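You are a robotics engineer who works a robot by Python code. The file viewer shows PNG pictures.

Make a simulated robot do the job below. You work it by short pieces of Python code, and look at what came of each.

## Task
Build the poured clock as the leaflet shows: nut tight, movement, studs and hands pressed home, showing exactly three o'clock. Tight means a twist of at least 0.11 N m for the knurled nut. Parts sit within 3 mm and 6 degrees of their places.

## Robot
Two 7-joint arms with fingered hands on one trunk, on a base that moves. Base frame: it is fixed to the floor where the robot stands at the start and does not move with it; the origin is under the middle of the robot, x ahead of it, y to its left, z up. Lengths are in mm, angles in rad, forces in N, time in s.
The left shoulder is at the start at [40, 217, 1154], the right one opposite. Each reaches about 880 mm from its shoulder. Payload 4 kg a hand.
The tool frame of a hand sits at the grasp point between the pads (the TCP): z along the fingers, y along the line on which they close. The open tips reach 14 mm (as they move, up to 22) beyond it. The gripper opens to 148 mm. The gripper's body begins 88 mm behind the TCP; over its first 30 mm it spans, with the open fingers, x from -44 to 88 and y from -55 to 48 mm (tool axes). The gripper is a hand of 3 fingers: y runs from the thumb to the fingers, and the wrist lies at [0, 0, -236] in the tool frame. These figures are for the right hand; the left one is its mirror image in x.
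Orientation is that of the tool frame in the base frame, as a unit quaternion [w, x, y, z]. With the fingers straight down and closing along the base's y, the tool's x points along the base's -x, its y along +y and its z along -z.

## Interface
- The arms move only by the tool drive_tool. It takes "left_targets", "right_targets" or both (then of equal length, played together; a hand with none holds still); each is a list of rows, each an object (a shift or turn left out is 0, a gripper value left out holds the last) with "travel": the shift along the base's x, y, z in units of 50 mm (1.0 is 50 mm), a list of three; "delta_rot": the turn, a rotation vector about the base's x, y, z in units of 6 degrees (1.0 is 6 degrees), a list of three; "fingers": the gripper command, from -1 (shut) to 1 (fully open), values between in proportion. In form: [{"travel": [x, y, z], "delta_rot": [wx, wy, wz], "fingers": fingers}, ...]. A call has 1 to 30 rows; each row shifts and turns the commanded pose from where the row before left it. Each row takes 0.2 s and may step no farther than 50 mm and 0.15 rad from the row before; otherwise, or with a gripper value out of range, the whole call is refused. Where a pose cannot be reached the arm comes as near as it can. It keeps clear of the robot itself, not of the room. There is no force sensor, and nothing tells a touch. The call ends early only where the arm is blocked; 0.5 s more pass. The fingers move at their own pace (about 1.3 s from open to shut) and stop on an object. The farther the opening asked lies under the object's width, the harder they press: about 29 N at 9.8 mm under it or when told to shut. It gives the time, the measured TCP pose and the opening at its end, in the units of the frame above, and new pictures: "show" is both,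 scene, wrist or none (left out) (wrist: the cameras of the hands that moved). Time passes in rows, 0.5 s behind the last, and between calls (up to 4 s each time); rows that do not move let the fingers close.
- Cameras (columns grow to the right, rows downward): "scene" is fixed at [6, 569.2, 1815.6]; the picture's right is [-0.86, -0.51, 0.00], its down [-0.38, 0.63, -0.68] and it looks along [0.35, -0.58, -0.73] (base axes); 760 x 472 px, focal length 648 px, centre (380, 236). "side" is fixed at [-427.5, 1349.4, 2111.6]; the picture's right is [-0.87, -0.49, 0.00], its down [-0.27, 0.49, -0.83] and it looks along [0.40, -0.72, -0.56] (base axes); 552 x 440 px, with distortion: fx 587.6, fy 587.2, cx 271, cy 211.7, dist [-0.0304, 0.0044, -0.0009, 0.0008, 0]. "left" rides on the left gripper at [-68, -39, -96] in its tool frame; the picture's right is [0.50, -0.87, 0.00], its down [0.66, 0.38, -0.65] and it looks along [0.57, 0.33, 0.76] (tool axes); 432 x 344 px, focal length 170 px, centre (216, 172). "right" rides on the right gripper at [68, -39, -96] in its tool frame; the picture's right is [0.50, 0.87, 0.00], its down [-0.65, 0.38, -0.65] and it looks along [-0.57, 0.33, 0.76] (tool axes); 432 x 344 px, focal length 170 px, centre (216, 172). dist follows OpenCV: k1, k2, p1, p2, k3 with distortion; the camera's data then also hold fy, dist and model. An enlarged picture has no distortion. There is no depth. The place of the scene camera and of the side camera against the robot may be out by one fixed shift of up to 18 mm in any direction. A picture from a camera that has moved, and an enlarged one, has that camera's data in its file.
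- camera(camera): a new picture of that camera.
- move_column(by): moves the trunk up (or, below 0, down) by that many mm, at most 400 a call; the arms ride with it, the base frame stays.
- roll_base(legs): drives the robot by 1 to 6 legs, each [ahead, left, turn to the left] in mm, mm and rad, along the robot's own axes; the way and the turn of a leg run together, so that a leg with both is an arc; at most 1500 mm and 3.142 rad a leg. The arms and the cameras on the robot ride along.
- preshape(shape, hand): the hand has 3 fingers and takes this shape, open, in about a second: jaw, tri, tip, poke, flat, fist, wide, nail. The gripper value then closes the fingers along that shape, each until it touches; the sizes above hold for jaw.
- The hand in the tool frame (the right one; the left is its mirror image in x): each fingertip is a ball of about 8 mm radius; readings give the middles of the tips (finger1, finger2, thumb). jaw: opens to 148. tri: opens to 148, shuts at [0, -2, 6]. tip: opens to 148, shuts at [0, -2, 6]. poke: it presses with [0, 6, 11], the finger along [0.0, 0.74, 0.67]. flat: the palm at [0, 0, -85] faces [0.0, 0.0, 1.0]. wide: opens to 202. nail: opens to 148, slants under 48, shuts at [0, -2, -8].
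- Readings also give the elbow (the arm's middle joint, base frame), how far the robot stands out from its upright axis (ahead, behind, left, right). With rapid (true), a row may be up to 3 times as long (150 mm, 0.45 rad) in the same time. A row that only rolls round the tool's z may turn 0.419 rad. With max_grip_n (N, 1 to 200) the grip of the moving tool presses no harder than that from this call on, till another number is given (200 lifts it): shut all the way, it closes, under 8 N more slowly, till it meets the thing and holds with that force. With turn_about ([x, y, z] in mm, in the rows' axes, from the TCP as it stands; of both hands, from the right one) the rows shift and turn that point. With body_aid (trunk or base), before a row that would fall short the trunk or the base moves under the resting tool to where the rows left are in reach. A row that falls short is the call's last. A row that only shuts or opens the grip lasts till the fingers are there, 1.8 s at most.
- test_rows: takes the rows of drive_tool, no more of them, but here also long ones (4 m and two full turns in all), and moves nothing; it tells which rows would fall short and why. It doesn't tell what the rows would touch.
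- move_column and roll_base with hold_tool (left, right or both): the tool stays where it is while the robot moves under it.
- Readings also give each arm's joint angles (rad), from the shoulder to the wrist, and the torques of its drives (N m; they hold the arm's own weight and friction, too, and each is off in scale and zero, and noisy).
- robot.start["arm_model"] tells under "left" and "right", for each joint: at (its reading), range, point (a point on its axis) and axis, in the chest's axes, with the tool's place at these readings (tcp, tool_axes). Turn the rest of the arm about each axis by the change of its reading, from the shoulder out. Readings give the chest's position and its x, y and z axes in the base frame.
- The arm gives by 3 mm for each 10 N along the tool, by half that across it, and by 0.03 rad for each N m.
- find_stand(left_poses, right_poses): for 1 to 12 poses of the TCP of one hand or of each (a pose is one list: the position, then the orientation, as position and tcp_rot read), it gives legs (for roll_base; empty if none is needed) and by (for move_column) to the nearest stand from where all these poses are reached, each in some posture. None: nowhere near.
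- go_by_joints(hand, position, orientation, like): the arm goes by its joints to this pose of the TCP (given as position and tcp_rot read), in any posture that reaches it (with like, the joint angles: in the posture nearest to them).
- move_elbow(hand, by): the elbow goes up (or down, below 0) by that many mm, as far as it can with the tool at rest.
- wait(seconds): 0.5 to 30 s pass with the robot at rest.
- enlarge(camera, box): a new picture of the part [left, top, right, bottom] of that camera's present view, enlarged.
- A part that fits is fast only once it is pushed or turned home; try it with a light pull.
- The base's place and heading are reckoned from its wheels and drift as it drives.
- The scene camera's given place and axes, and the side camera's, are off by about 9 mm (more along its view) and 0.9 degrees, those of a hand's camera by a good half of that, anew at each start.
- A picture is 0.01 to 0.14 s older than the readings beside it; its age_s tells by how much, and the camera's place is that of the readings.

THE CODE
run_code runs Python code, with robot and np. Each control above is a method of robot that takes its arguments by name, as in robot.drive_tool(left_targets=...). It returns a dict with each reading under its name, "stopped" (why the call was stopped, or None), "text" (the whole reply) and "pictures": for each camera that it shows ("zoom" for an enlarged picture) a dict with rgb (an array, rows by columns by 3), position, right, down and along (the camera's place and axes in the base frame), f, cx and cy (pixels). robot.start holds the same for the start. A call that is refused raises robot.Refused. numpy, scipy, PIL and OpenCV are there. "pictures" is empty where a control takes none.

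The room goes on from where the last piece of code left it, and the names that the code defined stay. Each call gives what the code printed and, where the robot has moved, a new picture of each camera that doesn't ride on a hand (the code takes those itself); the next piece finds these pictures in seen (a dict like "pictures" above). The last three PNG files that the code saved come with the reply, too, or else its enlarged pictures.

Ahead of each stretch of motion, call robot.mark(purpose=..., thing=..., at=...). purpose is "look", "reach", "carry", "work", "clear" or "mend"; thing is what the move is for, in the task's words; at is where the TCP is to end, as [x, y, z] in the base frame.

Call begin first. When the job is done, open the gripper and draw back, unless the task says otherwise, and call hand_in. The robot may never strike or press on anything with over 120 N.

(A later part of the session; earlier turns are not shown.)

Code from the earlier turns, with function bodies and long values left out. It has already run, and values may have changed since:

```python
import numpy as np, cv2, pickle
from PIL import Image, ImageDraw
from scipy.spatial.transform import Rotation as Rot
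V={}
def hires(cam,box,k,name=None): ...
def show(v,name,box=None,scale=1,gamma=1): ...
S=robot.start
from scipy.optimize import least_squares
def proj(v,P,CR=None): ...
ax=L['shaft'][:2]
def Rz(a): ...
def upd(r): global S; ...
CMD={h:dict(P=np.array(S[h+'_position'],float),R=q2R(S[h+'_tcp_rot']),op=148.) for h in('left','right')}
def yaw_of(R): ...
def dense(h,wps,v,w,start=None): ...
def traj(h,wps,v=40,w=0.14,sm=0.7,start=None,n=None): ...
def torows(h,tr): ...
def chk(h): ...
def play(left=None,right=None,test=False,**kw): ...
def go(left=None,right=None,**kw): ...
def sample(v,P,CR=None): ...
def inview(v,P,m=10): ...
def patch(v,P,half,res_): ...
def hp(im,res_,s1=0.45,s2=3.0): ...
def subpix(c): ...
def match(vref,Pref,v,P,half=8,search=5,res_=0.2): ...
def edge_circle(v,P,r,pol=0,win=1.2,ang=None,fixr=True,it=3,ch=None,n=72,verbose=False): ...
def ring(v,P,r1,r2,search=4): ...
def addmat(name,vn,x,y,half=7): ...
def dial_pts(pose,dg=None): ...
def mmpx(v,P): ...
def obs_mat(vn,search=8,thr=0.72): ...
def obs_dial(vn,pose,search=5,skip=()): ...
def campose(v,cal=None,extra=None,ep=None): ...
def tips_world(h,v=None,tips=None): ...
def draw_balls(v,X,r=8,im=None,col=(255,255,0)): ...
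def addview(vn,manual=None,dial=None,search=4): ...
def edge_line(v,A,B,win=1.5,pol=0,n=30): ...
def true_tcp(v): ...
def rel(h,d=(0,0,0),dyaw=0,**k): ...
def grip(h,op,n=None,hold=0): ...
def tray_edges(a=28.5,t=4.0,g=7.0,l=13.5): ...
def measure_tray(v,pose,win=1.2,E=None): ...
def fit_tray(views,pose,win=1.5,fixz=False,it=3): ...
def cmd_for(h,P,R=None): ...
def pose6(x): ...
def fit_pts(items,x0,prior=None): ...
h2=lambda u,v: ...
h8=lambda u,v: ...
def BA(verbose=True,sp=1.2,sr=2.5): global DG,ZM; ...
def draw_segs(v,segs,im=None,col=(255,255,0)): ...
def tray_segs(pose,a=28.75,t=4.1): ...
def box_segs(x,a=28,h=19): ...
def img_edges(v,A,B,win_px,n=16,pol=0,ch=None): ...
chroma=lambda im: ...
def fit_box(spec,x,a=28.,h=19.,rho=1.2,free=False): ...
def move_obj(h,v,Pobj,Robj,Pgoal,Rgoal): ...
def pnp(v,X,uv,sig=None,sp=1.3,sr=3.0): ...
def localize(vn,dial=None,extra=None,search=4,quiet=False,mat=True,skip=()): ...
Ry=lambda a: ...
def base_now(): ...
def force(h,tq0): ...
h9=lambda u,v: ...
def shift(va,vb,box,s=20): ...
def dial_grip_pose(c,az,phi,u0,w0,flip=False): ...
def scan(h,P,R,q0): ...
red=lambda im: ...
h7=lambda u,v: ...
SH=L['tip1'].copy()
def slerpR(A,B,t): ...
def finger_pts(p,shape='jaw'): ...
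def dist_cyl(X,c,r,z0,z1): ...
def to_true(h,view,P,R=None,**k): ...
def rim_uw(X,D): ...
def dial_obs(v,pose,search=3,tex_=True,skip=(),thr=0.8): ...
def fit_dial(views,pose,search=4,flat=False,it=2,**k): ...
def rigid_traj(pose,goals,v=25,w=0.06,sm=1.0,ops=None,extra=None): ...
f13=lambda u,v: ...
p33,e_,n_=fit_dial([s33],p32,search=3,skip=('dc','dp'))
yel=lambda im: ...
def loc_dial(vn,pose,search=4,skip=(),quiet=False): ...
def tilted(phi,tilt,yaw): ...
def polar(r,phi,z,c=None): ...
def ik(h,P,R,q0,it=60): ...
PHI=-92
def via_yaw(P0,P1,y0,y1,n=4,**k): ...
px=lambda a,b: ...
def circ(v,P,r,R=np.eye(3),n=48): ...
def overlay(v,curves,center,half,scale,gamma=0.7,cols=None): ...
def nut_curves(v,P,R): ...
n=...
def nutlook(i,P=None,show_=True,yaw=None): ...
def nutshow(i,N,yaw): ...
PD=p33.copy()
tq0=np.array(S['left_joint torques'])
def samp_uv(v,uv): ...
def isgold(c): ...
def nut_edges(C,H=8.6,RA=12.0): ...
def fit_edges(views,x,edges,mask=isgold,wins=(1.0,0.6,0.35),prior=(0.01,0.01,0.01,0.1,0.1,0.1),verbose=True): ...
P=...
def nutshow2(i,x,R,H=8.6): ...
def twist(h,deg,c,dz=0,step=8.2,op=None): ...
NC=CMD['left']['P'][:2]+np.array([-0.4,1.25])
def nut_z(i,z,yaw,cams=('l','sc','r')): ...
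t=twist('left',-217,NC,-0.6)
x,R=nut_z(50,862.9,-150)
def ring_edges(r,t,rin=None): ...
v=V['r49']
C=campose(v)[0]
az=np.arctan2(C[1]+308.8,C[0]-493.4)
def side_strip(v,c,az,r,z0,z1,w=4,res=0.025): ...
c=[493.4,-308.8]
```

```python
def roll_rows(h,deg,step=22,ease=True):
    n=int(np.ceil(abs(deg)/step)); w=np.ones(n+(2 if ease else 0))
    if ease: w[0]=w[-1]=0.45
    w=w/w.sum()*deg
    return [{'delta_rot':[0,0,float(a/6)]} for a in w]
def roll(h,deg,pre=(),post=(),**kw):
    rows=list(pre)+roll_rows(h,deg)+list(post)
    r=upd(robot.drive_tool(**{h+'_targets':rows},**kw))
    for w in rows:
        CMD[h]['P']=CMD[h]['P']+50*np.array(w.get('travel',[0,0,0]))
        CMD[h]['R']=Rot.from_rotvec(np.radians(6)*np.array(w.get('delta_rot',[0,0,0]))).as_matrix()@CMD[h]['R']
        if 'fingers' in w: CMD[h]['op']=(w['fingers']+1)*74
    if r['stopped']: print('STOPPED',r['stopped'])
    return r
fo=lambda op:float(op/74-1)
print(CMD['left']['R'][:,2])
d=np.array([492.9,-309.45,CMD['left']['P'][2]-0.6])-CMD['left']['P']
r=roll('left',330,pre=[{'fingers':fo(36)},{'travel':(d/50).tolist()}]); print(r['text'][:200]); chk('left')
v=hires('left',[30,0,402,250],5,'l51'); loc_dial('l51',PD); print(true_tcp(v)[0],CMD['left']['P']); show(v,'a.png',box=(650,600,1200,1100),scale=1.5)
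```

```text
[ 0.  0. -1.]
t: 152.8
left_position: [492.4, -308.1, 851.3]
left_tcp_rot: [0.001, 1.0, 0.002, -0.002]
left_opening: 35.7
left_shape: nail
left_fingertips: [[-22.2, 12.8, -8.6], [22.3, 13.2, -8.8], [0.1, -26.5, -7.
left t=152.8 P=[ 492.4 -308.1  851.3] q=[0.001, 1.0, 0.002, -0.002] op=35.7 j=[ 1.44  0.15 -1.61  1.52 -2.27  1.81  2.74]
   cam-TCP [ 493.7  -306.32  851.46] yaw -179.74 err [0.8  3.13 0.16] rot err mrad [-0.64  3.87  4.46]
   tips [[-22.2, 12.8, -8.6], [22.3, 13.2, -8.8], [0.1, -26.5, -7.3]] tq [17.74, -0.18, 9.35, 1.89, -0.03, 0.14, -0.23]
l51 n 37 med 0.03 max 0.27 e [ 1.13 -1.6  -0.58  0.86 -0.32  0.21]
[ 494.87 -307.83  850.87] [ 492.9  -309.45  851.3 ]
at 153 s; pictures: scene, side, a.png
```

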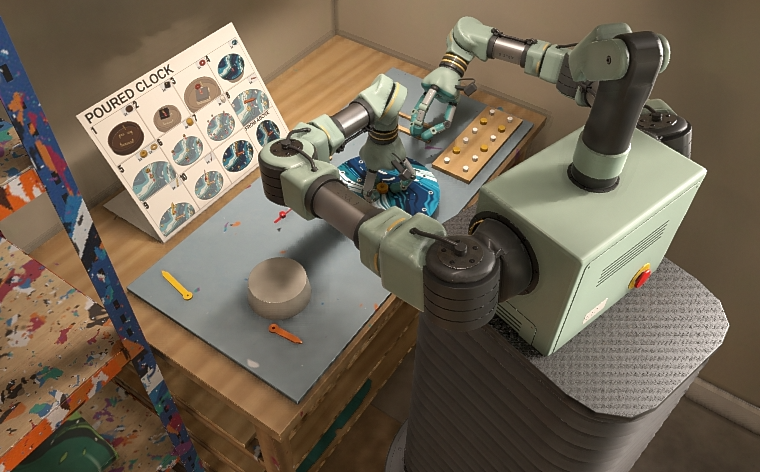

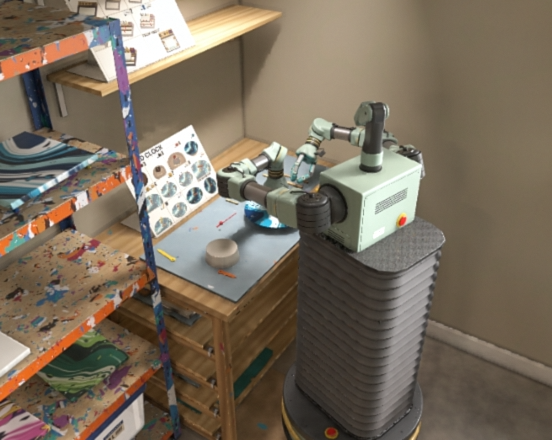

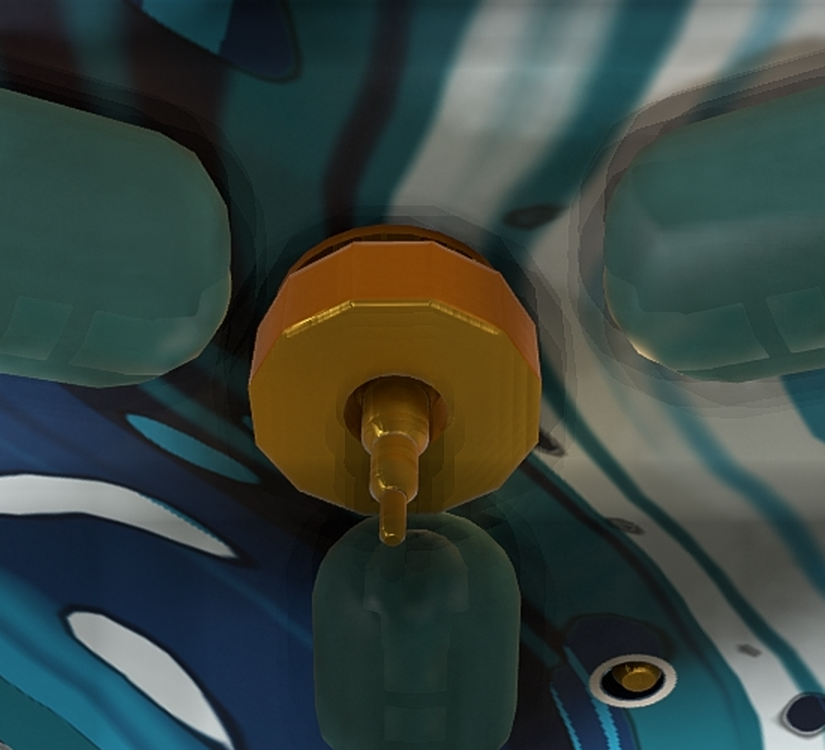

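```python
r=roll('left',-330,pre=[{'travel':[-0.2/50,-1.5/50,0]},{'fingers':-1},{'travel':[0,0,-0.5/50]}],max_grip_n=8); chk('left')
def nutlook2(i,z,yaw):
    global PD
    v=hires('left',[30,0,402,250],5,'l%d'%i); r_=hires('right',[150,0,350,200],6,'r%d'%i)
    C,Rc=campose(V['r49']); r_['cam']='fix'; r_['C']=C; r_['R']=Rc      # the right hand has not moved
    pd,res,n=fit_dial([r_],PD,flat=True); print('dial',pd[:3],'yaw %.2f'%np.degrees(pd[3]),n); PD=pd
    loc_dial('l%d'%i,pd); Pt,Rt=true_tcp(v); print('tcp',Pt,'cmd',CMD['left']['P'])
    c=pd[:2]+Rz(pd[3]-p33[3])[:2,:2]@(SH[:2]-p33[:2])
    x,R=fit_edges([v,r_],[c[0],c[1],z,np.radians(yaw),0,0],lambda C:nut_edges(C,8.6),wins=(0.8,0.5,0.35),prior=(3,3,0.01,3,300,300))
    Image.fromarray(np.hstack([side_strip(v,c,yaw-30,12,848,866),side_strip(V['l50'],[493.4,-308.8],180,12,848,866)])).save('b.png')
    show(v,'a.png',box=(650,600,1200,1100),scale=1.5)
    return x,c
x,c=nutlook2(52,862.15,-150)
```

```text
left t=158.0 P=[ 493.8 -310.   850.3] q=[-0.002, 0.966, 0.258, -0.001] op=21.4 j=[ 1.75  0.06 -2.07  1.51 -1.71  1.29 -2.84]
   cam-TCP [ 492.76 -307.75  848.72] yaw -150.10 err [ 0.06  3.2  -2.08] rot err mrad [ 2.91  4.82 -1.7 ]
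   tips [[-14.9, 9.8, -9.3], [15.1, 9.0, -7.6], [0.2, -18.8, -9.1]] tq [19.15, -0.08, 9.55, -0.38, 0.33, 0.13, -0.25]
dial [ 493.54 -308.88  850.48] yaw -1.86 [37]
l52 n 24 med 0.03 max 0.51 e [ 2.68 -1.5   0.66  0.35 -0.01  0.14]
tcp [ 495.44 -309.21  849.39] cmd [ 492.7  -310.95  850.8 ]
pos [ 493.62 -308.48  862.19] yaw -148.4 tilt deg [-0. -0.] n [72, 26] med 0.072
at 158 s; pictures: scene, side, b.png, a.png
```

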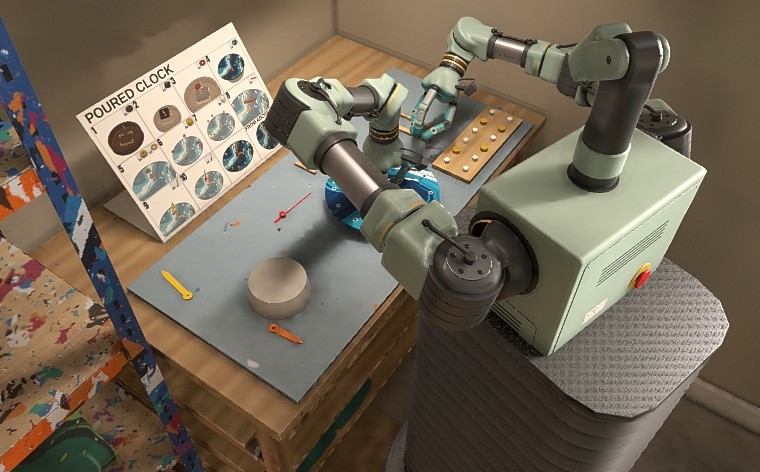

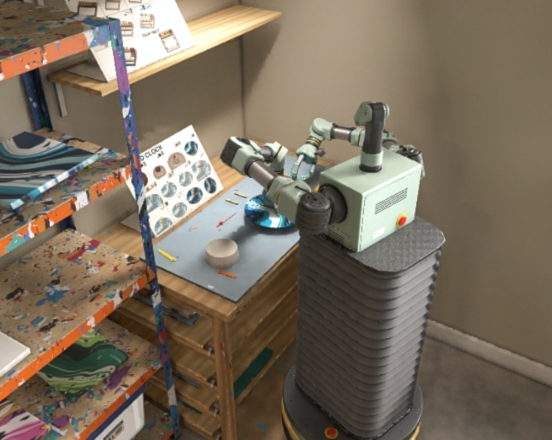

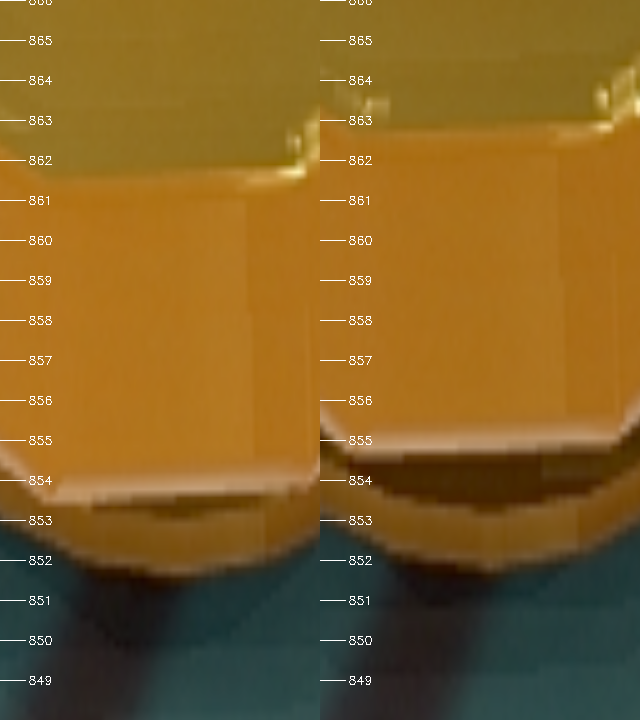

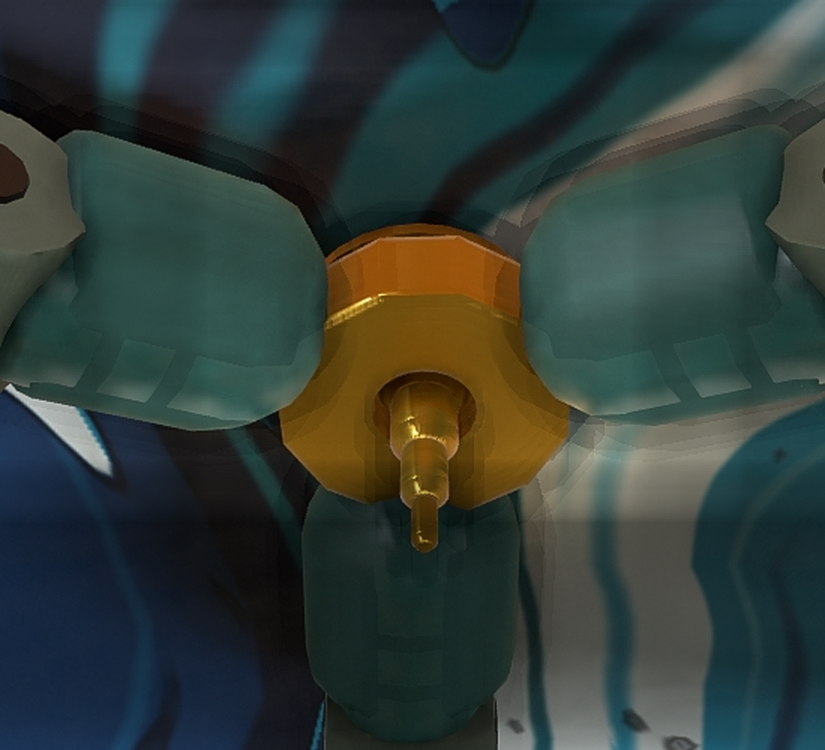

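```python
roll('left',330,pre=[{'fingers':fo(35)}])
r=roll('left',-330,pre=[{'fingers':-1}],max_grip_n=8); chk('left')
x,c=nutlook2(53,861.25,-150)
```

```text
left t=167.5 P=[ 494.5 -310.6  849.1] q=[-0.001, 0.966, 0.258, 0.0] op=20.9 j=[ 1.75  0.06 -2.07  1.51 -1.7   1.29 -2.84]
   cam-TCP [ 493.3  -309.55  850.16] yaw -150.00 err [ 0.6   1.4  -0.64] rot err mrad [-0.5   4.33 -0.07]
   tips [[-15.0, 8.9, -7.5], [15.3, 9.0, -7.7], [-0.4, -19.1, -8.9]] tq [18.86, -0.03, 9.22, -0.48, 0.23, 0.04, -0.34]
dial [ 493.34 -309.54  850.48] yaw -2.00 [37]
l53 n 24 med 0.04 max 0.49 e [ 2.1  -0.07 -0.92  1.87 -0.77 -1.89]
tcp [ 495.47 -309.59  849.3 ] cmd [ 492.7  -310.95  850.8 ]
pos [ 493.51 -309.16  861.25] yaw -150.1 tilt deg [ 0. -0.] n [71, 21] med 0.093
at 167 s; pictures: scene, side, b.png, a.png
```

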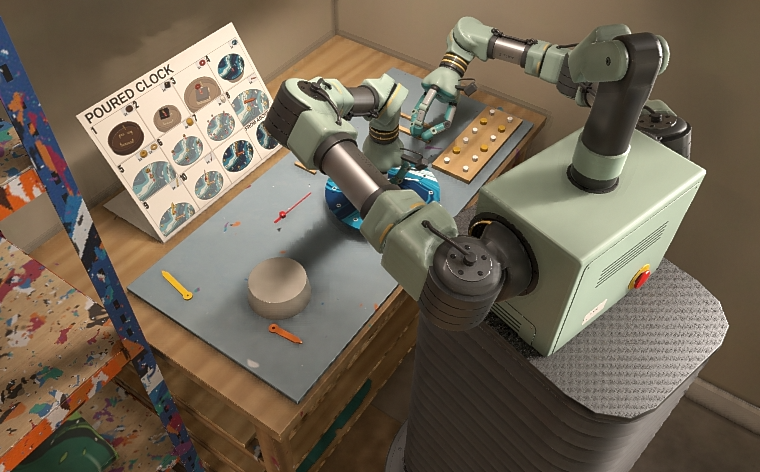

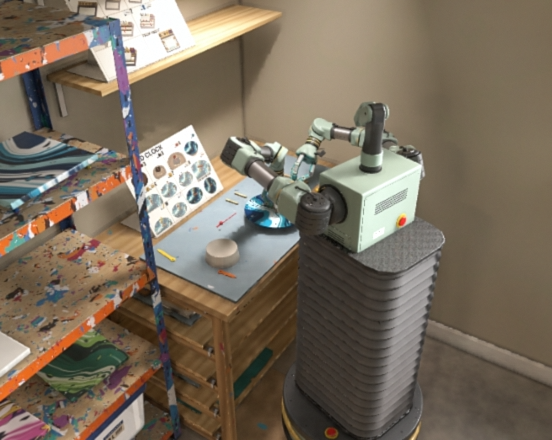

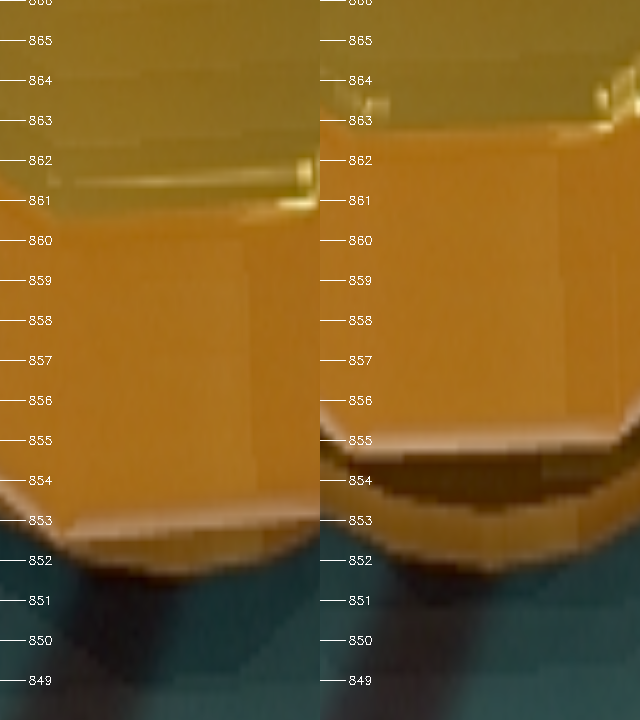

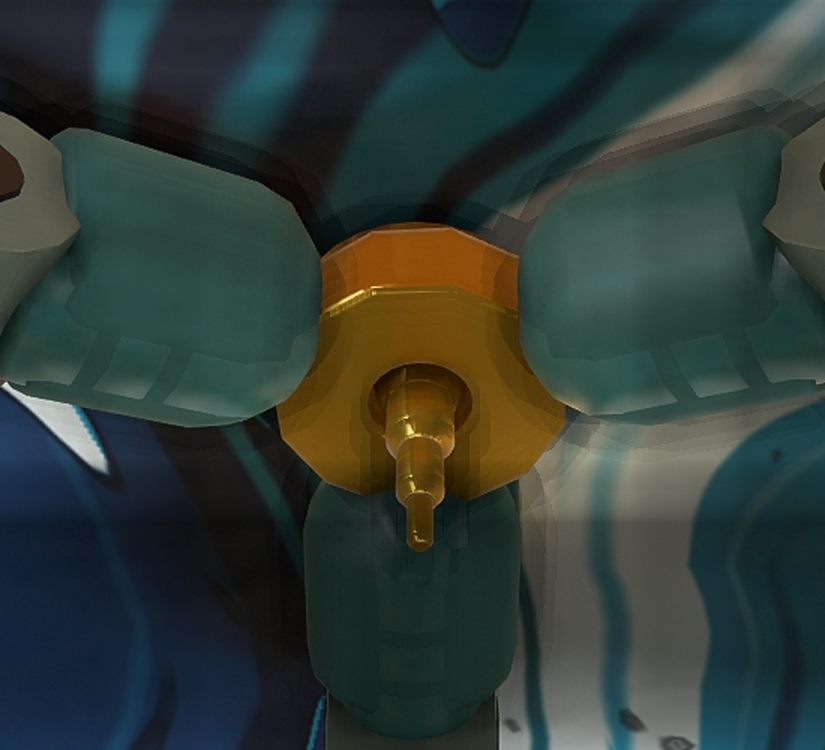

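```python
roll('left',330,pre=[{'fingers':fo(35)}])
Pt,Rt=true_tcp(V['r49']); print('right true',Pt,'cmd',CMD['right']['P'],S['right_fingertips'])
tips=np.array(S['right_fingertips']); tw=tips@Rt.T; print(tw)
low=tw[np.argsort(tw[:,2])[:2]]; mid=low.mean(0)
goal=polar(100,PHI,850.47+6.5-2.0); Pg=goal-mid; print(Pg)
w1=to_true('right',V['r49'],Pg+[0,-4,14]); w2=to_true('right',V['r49'],Pg,v=5)
t=traj('right',[w1,w2],v=25); print(len(t),play(right=t,test=True))
X=finger_pts(dict(P=Pg,R=Rt,op=10)); print(np.c_[np.hypot(X[:,0]-SH[0],X[:,1]-SH[1]),X[:,2]].round(0).T)
```

```text
right true [ 488.7  -465.7   907.25] cmd [ 487.84 -468.7   905.  ] [[10.7, 5.9, 5.0], [-11.3, 7.2, 5.2], [0.7, -12.9, 6.4]]
[[  0.14  11.08   7.17]
 [ 11.89   0.35  -8.07]
 [-11.47   2.29  -8.43]]
[ 489.72 -410.06  863.22]
8 True
[[ 89.  91.  92.  94.  98. 103. 108. 123. 137. 101. 107. 114. 121. 130. 140. 149. 162. 174. 101. 107. 114. 121. 131. 140. 150. 162. 174.]
 [870. 878. 886. 893. 902. 911. 920. 928. 936. 854. 855. 856. 858. 861. 864. 867. 877. 888. 854. 856. 857. 858. 861. 864. 867. 878. 888.]]
at 172 s; pictures: scene, side
```

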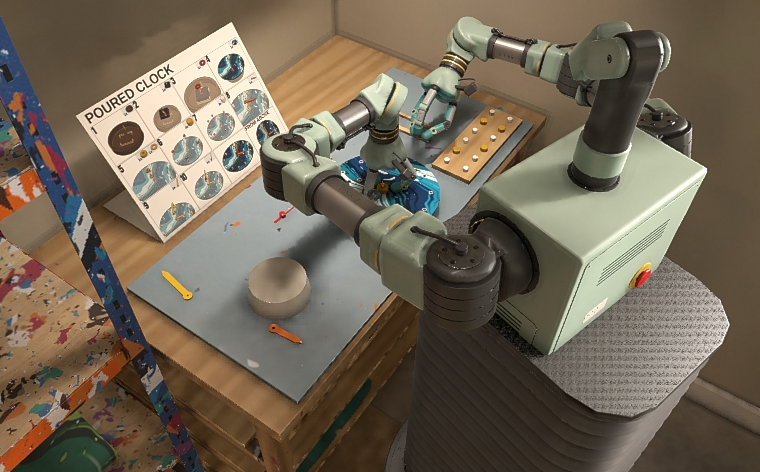

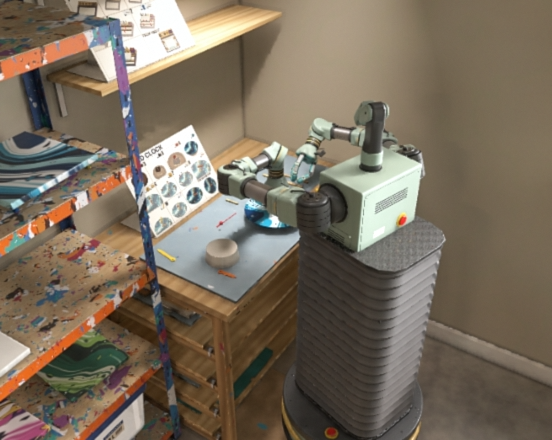

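```python
Rp=tilted(PHI,52,-60+PHI+90); tw=tips@Rp.T; mid=tw[np.argsort(tw[:,2])[:2]].mean(0)
Pg=polar(102,PHI,850.47+6.5-1.5)-mid
robot.mark(purpose='reach',thing='dial',at=Pg.round(0).tolist())
w1=to_true('right',V['r49'],Pg+[0,-3,12],Rp); w2=to_true('right',V['r49'],Pg,Rp,v=5)
tqr=np.array(S['right_joint torques'])
go(right=traj('right',[w1,w2],v=25),max_grip_n=20); chk('right'); print(force('right',tqr))
s=hires('scene',[320,135,450,250],6,'sc54'); pd,res,n=fit_dial([s],PD); print(pd[:3],np.degrees(pd[3:]),res,n)
v=hires('right',[100,0,400,260],5,'r54'); loc_dial('r54',PD); Pt,Rt=true_tcp(v); print(Pt,Pg,Pt+np.array(S['right_fingertips'])@Rt.T)
show(v,'a.png',scale=0.7); show(s,'b.png')
```

```text
right t=174.1 P=[ 488.7 -413.7  865.9] q=[-0.213, 0.465, 0.769, 0.383] op=10.6 j=[ 1.12  0.65 -1.18  1.24  2.6  -1.68  0.1 ]
   cam-TCP [ 488.77 -413.04  864.32] yaw -62.29 err [-0.01  1.55  2.79] rot err mrad [ 2.35  5.03 -1.56]
   tips [[10.7, 5.9, 5.0], [-11.3, 7.2, 5.2], [-0.4, -11.8, 4.7]] tq [15.75, 2.68, 5.66, 1.87, 0.24, 0.17, 0.15]
[ 0.06 -0.98  3.18]
[ 492.88 -309.63  850.7 ] [-1.79  0.53 -0.17] 0.028447122219350904 [25]
r54 n 29 med 0.06 max 0.70 e [ 0.52  3.98  2.6  -9.96  5.31 -2.87]
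[ 488.96 -410.16  866.04] [ 489.65 -411.59  863.78] [[ 489.25 -398.63  872.47]
 [ 500.78 -410.45  857.87]
 [ 478.88 -409.97  858.31]]
at 174 s; pictures: scene, side, a.png, b.png
```

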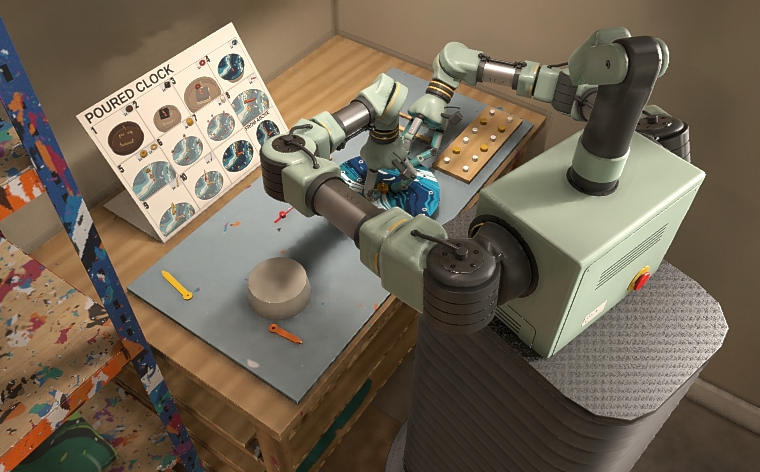

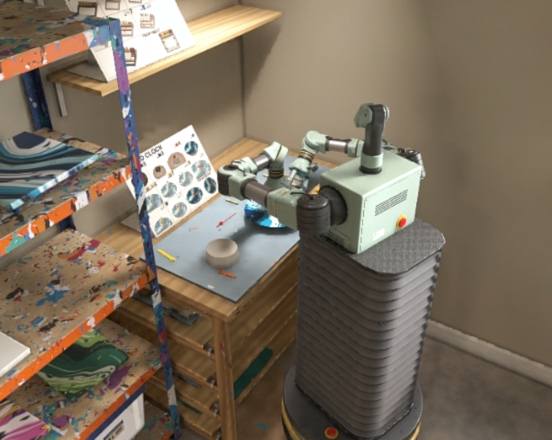

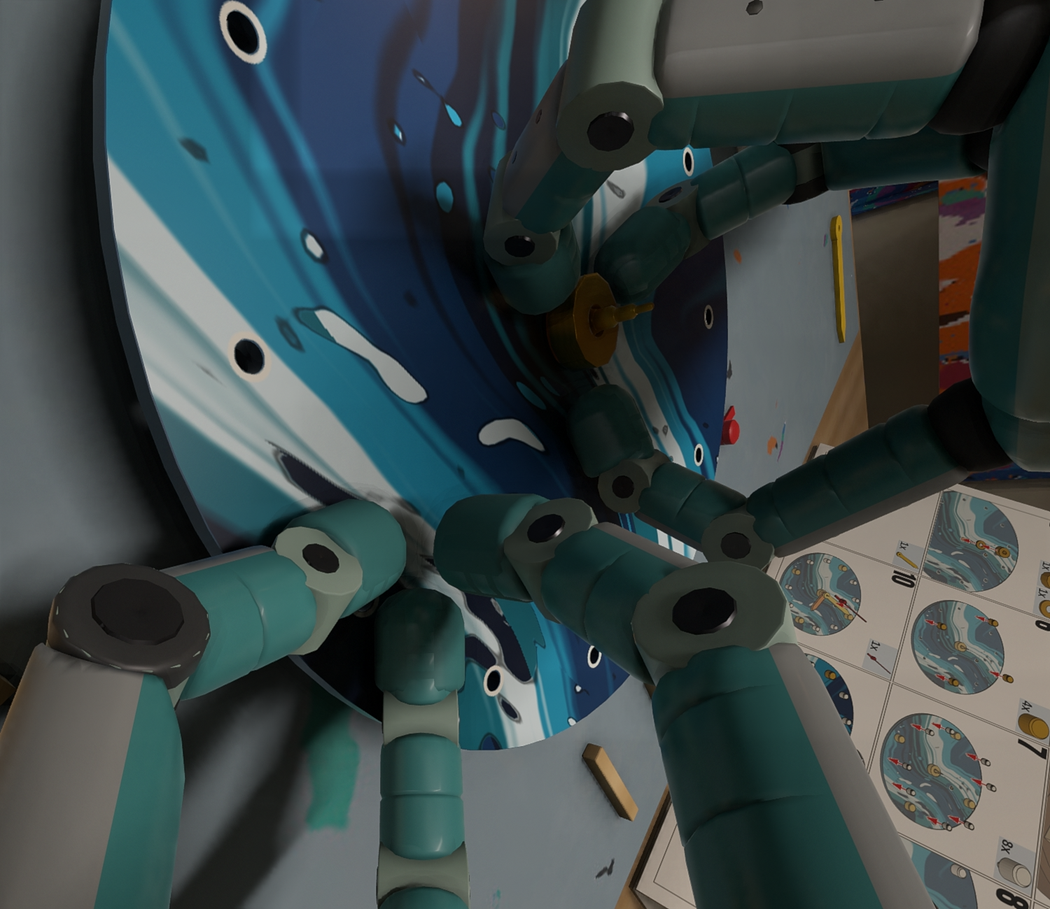

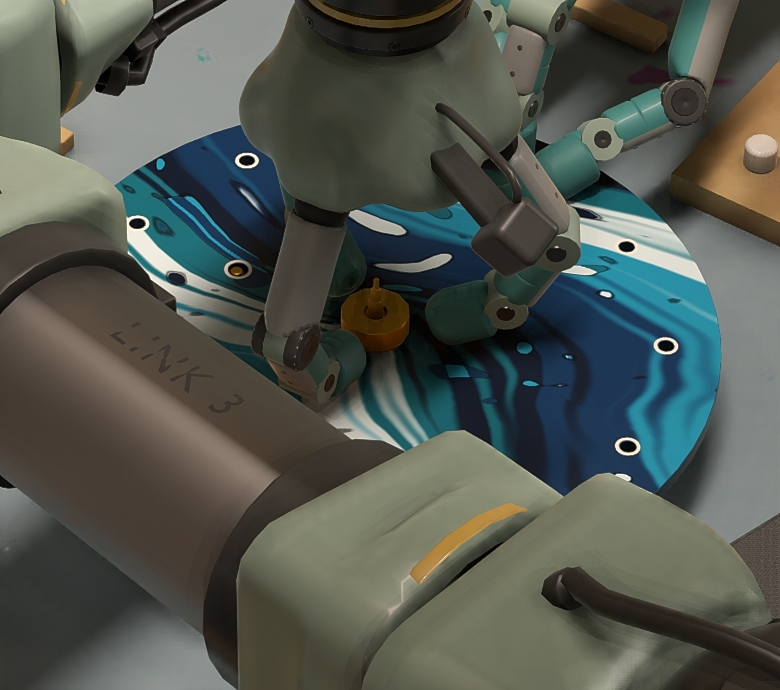

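```python
robot.mark(purpose='work',thing='knurled nut',at=[493.4,-309.3,849.0])
def roll(h,deg,pre=(),post=(),step=22,**kw):
    rows=list(pre)+roll_rows(h,deg,step)+list(post)
    r=upd(robot.drive_tool(**{h+'_targets':rows},**kw))
    for w in rows:
        CMD[h]['P']=CMD[h]['P']+50*np.array(w.get('travel',[0,0,0]))
        CMD[h]['R']=Rot.from_rotvec(np.radians(6)*np.array(w.get('delta_rot',[0,0,0]))).as_matrix()@CMD[h]['R']
        if 'fingers' in w: CMD[h]['op']=(w['fingers']+1)*74
    if r['stopped']: print('STOPPED',r['stopped'])
    return r
print('tq before',S['left_joint torques'])
r=roll('left',-150,pre=[{'fingers':-1}],step=16,max_grip_n=10); chk('left'); print(S['right_joint torques'])
def nutlook3(i,z,yaw):
    global PD
    v=hires('left',[30,0,402,250],5,'l%d'%i); s=hires('scene',[320,135,450,250],6,'sc%d'%i); r_=hires('right',[100,0,400,260],5,'r%d'%i)
    pd,res,n=fit_dial([s],PD); print('dial',pd[:3],np.degrees(pd[3:]),n); PD=pd
    loc_dial('l%d'%i,pd); loc_dial('r%d'%i,pd); Pt,Rt=true_tcp(v); print('tcp',Pt,'yaw %.1f'%yaw_of(Rt),'cmd',CMD['left']['P'])
    c=pd[:2]+Rz(pd[3]-p33[3])[:2,:2]@(SH[:2]-p33[:2])
    x,R=fit_edges([v,r_,s],[c[0],c[1],z,np.radians(yaw),0,0],lambda C:nut_edges(C,8.6),wins=(0.8,0.5,0.35),prior=(1,1,0.01,3,300,300))
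    show(v,'a.png',box=(650,600,1200,1100),scale=1.5); show(r_,'b.png',box=(700,330,1000,630),scale=3,gamma=0.6)
    return x,c
x,c=nutlook3(55,860.85,30)
```

```text
tq before [18.18, -0.18, 9.68, 0.95, -0.03, 0.05, -0.33]
left t=177.7 P=[ 492.9 -309.2  851.2] q=[0.0, -0.257, 0.966, 0.0] op=20.2 j=[ 1.66  0.1  -1.91  1.52 -1.9   1.47  0.26]
   cam-TCP [ 493.17 -308.15  850.33] yaw 29.73 err [ 0.47  2.8  -0.47] rot err mrad [ 0.78 -0.92 -4.73]
   tips [[-16.2, 8.5, -9.0], [13.8, 8.5, -9.2], [0.0, -18.2, -9.4]] tq [18.88, -0.49, 10.14, 0.43, 0.16, -0.1, -0.2]
[15.19, 3.52, 4.72, 1.67, -0.12, -0.1, 0.15]
dial [ 494.86 -310.73  849.09] [-2.77  0.56 -0.14] [12]
l55 n 23 med 0.07 max 1.35 e [-0.49 -1.94 -1.42 -0.89 -0.23 -2.26]
r55 n 26 med 0.03 max 0.31 e [ 0.72  0.62  0.05 -1.65  1.75  0.3 ]
tcp [ 492.7  -310.01  848.89] yaw 29.6 cmd [ 492.7  -310.95  850.8 ]
pos [ 495.51 -310.19  859.68] yaw 30.3 tilt deg [-0.  0.] n [71, 22, 42] med 0.096
at 178 s; pictures: scene, side, a.png, b.png
```

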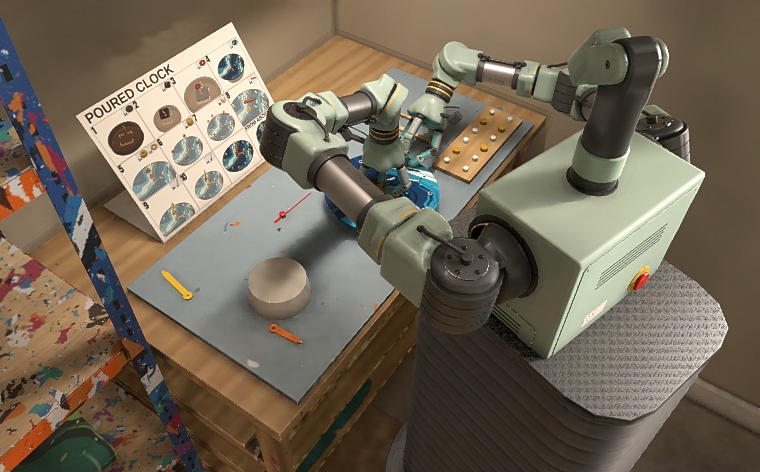

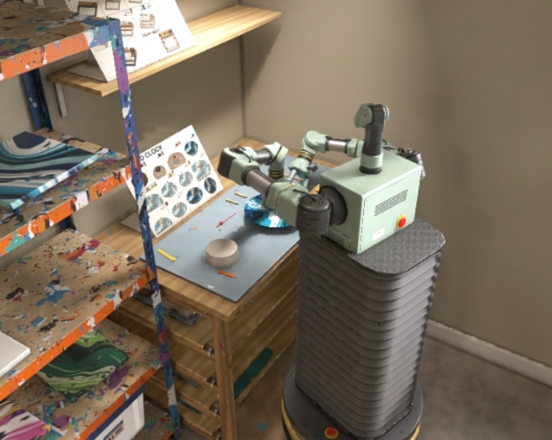

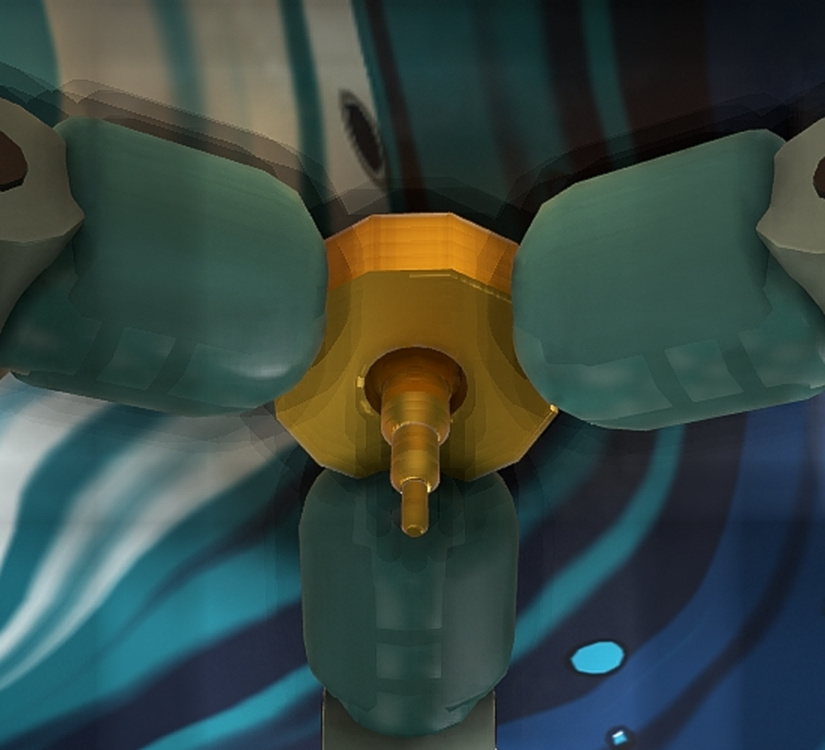

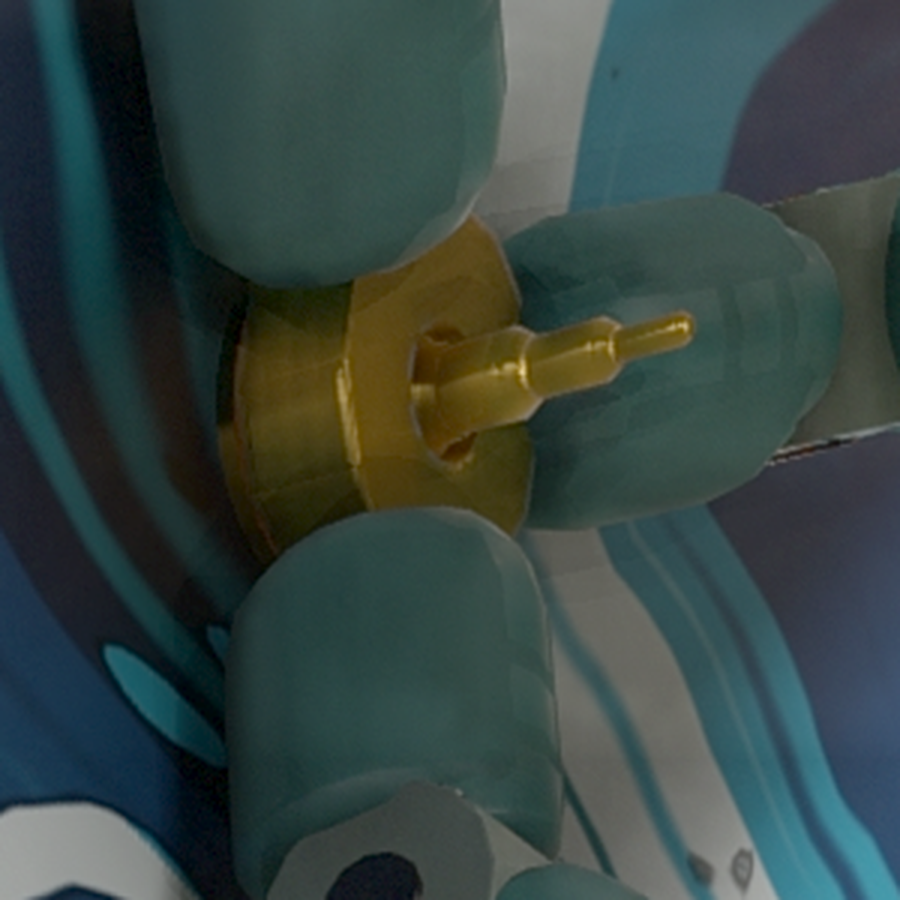

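```python
def fit_dial2(views,pose,search=4,z=850.5,wz=30,it=2,**k):
    pose=np.r_[pose,np.zeros(6-len(pose))]
    for i in range(it):
        O=[(v,dial_obs(v,pose,search if i==0 else 1.5,**k)) for v in views]
        items=[(v,P,uv) for v,o in O for n,(P,uv) in o.items()]
        def res(x):
            R=pose6(x); o=np.concatenate([(proj(v,R@P+x[:3])-uv)*mmpx(v,R@P+x[:3]) for v,P,uv in items])
            return np.r_[o,(x-np.r_[pose[:2],z,pose[3],0,0])*[0.001,0.001,wz,0.01,0.3,0.3]]
        s=least_squares(res,pose,loss='soft_l1',f_scale=0.1); pose=s.x
    return pose,float(np.median(np.abs(s.fun[:-6]))),[len(o) for v,o in O]
def nutlook3(i,z,yaw,new=True):
    global PD
    if new: hires('left',[30,0,402,250],5,'l%d'%i); hires('scene',[320,135,450,250],6,'sc%d'%i); hires('right',[100,0,400,260],5,'r%d'%i)
    v,s,r_=V['l%d'%i],V['sc%d'%i],V['r%d'%i]
    pd,res,n=fit_dial2([s],PD); print('dial',pd[:3],np.degrees(pd[3:]),n); PD=pd
    loc_dial('l%d'%i,pd); loc_dial('r%d'%i,pd); Pt,Rt=true_tcp(v); print('tcp',Pt,'yaw %.1f'%yaw_of(Rt),'cmd',CMD['left']['P'])
    c=pd[:2]+Rz(pd[3]-p33[3])[:2,:2]@(SH[:2]-p33[:2])
    x,R=fit_edges([v,r_,s],[c[0],c[1],z,np.radians(yaw),0,0],lambda C:nut_edges(C,8.6),wins=(0.8,0.5,0.35),prior=(1,1,0.01,3,300,300))
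    show(v,'a.png',box=(650,600,1200,1100),scale=1.5); show(r_,'b.png',box=(700,330,1000,630),scale=3,gamma=0.6)
    return x,c
nutlook3(55,861,30,new=False)
r=roll('left',-50,step=10); chk('left'); print(S['right_joint torques'])
x,c=nutlook3(56,860.85,-20)
```

```text
dial [ 494.24 -309.41  850.5 ] [-2.78  0.63 -0.11] [12]
l55 n 23 med 0.06 max 1.47 e [-1.07 -0.74 -0.05  0.25  0.27 -2.44]
r55 n 26 med 0.03 max 0.33 e [ 0.12  1.83  1.31 -0.48  2.2   0.15]
tcp [ 492.07 -308.69  850.3 ] yaw 29.6 cmd [ 492.7  -310.95  850.8 ]
pos [ 494.57 -308.9   860.69] yaw 26.7 tilt deg [-0.  0.] n [68, 49, 40] med 0.101
left t=179.6 P=[ 493.4 -309.4  851.3] q=[-0.001, 0.175, 0.985, 0.002] op=19.4 j=[ 1.7   0.09 -1.97  1.51 -1.82  1.41 -0.6 ]
   cam-TCP [ 493.5  -308.44  850.47] yaw -20.20 err [ 0.8   2.51 -0.33] rot err mrad [ 3.49 -2.74 -3.43]
   tips [[-15.0, 9.0, -7.7], [13.7, 8.5, -8.5], [0.0, -18.2, -9.4]] tq [18.47, -0.03, 9.1, 0.54, 0.12, -0.4, -0.3]
[14.93, 2.96, 4.77, 1.68, -0.19, -0.04, 0.15]
dial [ 494.27 -309.84  850.5 ] [-2.94  0.65 -0.19] [12]
l56 n 29 med 0.06 max 0.61 e [-0.09  0.5  -0.2   0.64  2.76  1.57]
r56 n 33 med 0.04 max 0.38 e [ 0.38  1.62  1.24 -0.15  1.07  1.86]
tcp [ 493.07 -307.95  850.43] yaw -20.1 cmd [ 492.7  -310.95  850.8 ]
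pos [ 494.63 -309.57  860.73] yaw -19.9 tilt deg [0. 0.] n [57, 4, 5] med 0.128
at 180 s; pictures: scene, side, a.png, b.png
```

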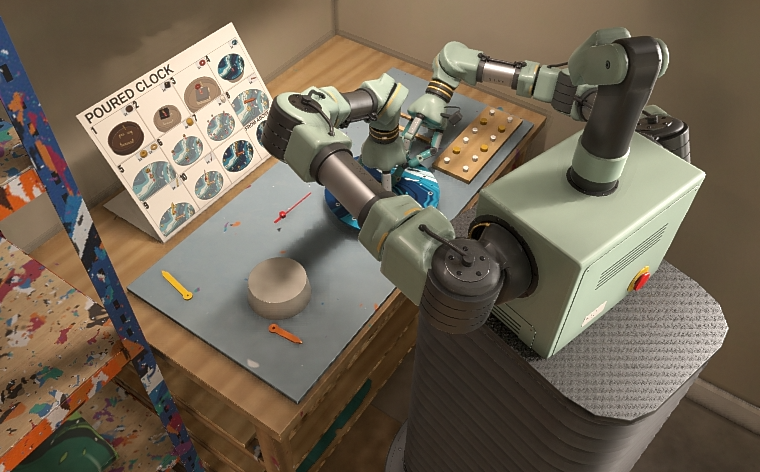

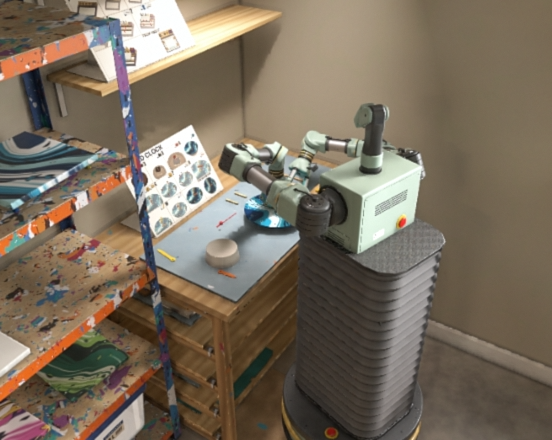

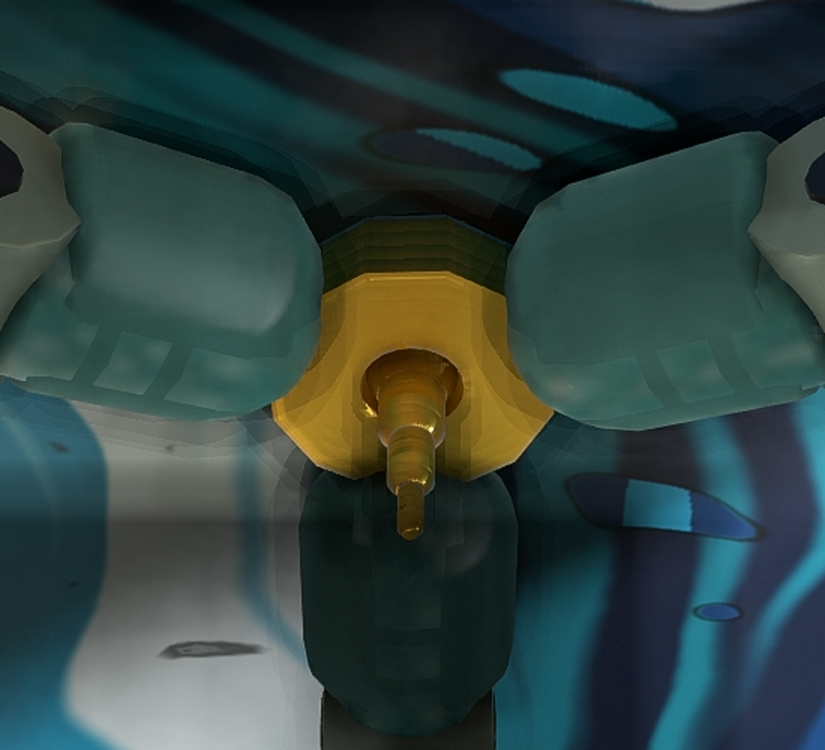

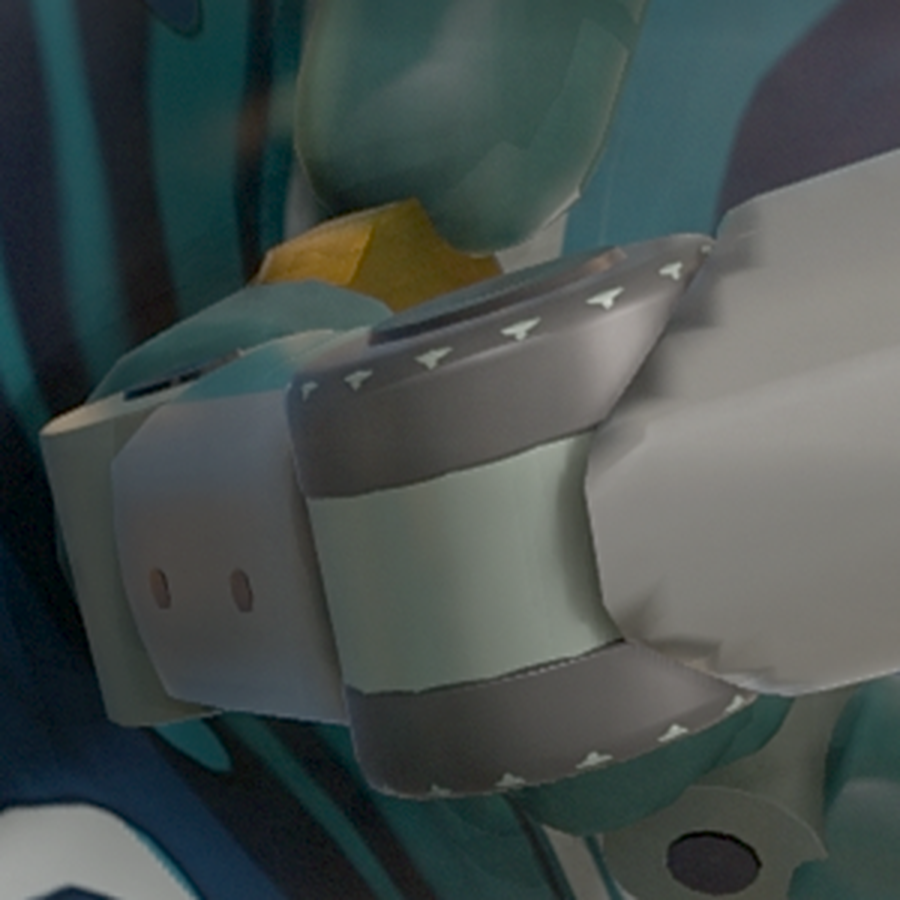

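```python
roll('left',150,pre=[{'fingers':fo(35)}],post=[{'travel':[0.5/50,-0.3/50,-1.5/50]}])
print('free',S['left_joint torques'],S['left_position'])
r=roll('left',-70,pre=[{'fingers':-1}],step=10,max_grip_n=12); chk('left'); print(S['right_joint torques'])
x,c=nutlook3(57,860.6,60)
```

```text
free [18.32, -0.42, 8.69, 0.49, -0.13, -0.05, -0.26] [493.9, -311.0, 849.1]
left t=186.3 P=[ 493.6 -308.5  848.4] q=[0.0, -0.498, 0.867, -0.001] op=20.9 j=[ 1.63  0.11 -1.88  1.52 -1.93  1.5   0.78]
   cam-TCP [ 493.71 -309.54  848.66] yaw 59.71 err [ 0.51  1.71 -0.64] rot err mrad [-1.36 -4.31 -5.11]
   tips [[-15.1, 8.0, -8.9], [14.2, 7.7, -8.9], [-0.8, -18.9, -8.0]] tq [18.93, 0.69, 9.8, 0.45, -0.07, -0.24, -0.19]
[15.21, 3.66, 4.95, 1.97, -0.01, -0.09, 0.19]
dial [ 494.69 -310.04  850.5 ] [-3.47  0.62 -0.22] [16]
l57 n 22 med 0.05 max 0.63 e [-0.78  0.19 -0.59 -0.84  1.78  0.63]
r57 n 24 med 0.03 max 0.11 e [ 0.17  1.65  1.18 -0.45 -0.06  1.56]
tcp [ 492.79 -309.47  848.21] yaw 59.7 cmd [ 493.2  -311.25  849.3 ]
pos [ 495.19 -309.41  860.3 ] yaw 60.9 tilt deg [-0.  0.] n [72, 48, 51] med 0.107
at 186 s; pictures: scene, side, a.png, b.png
```

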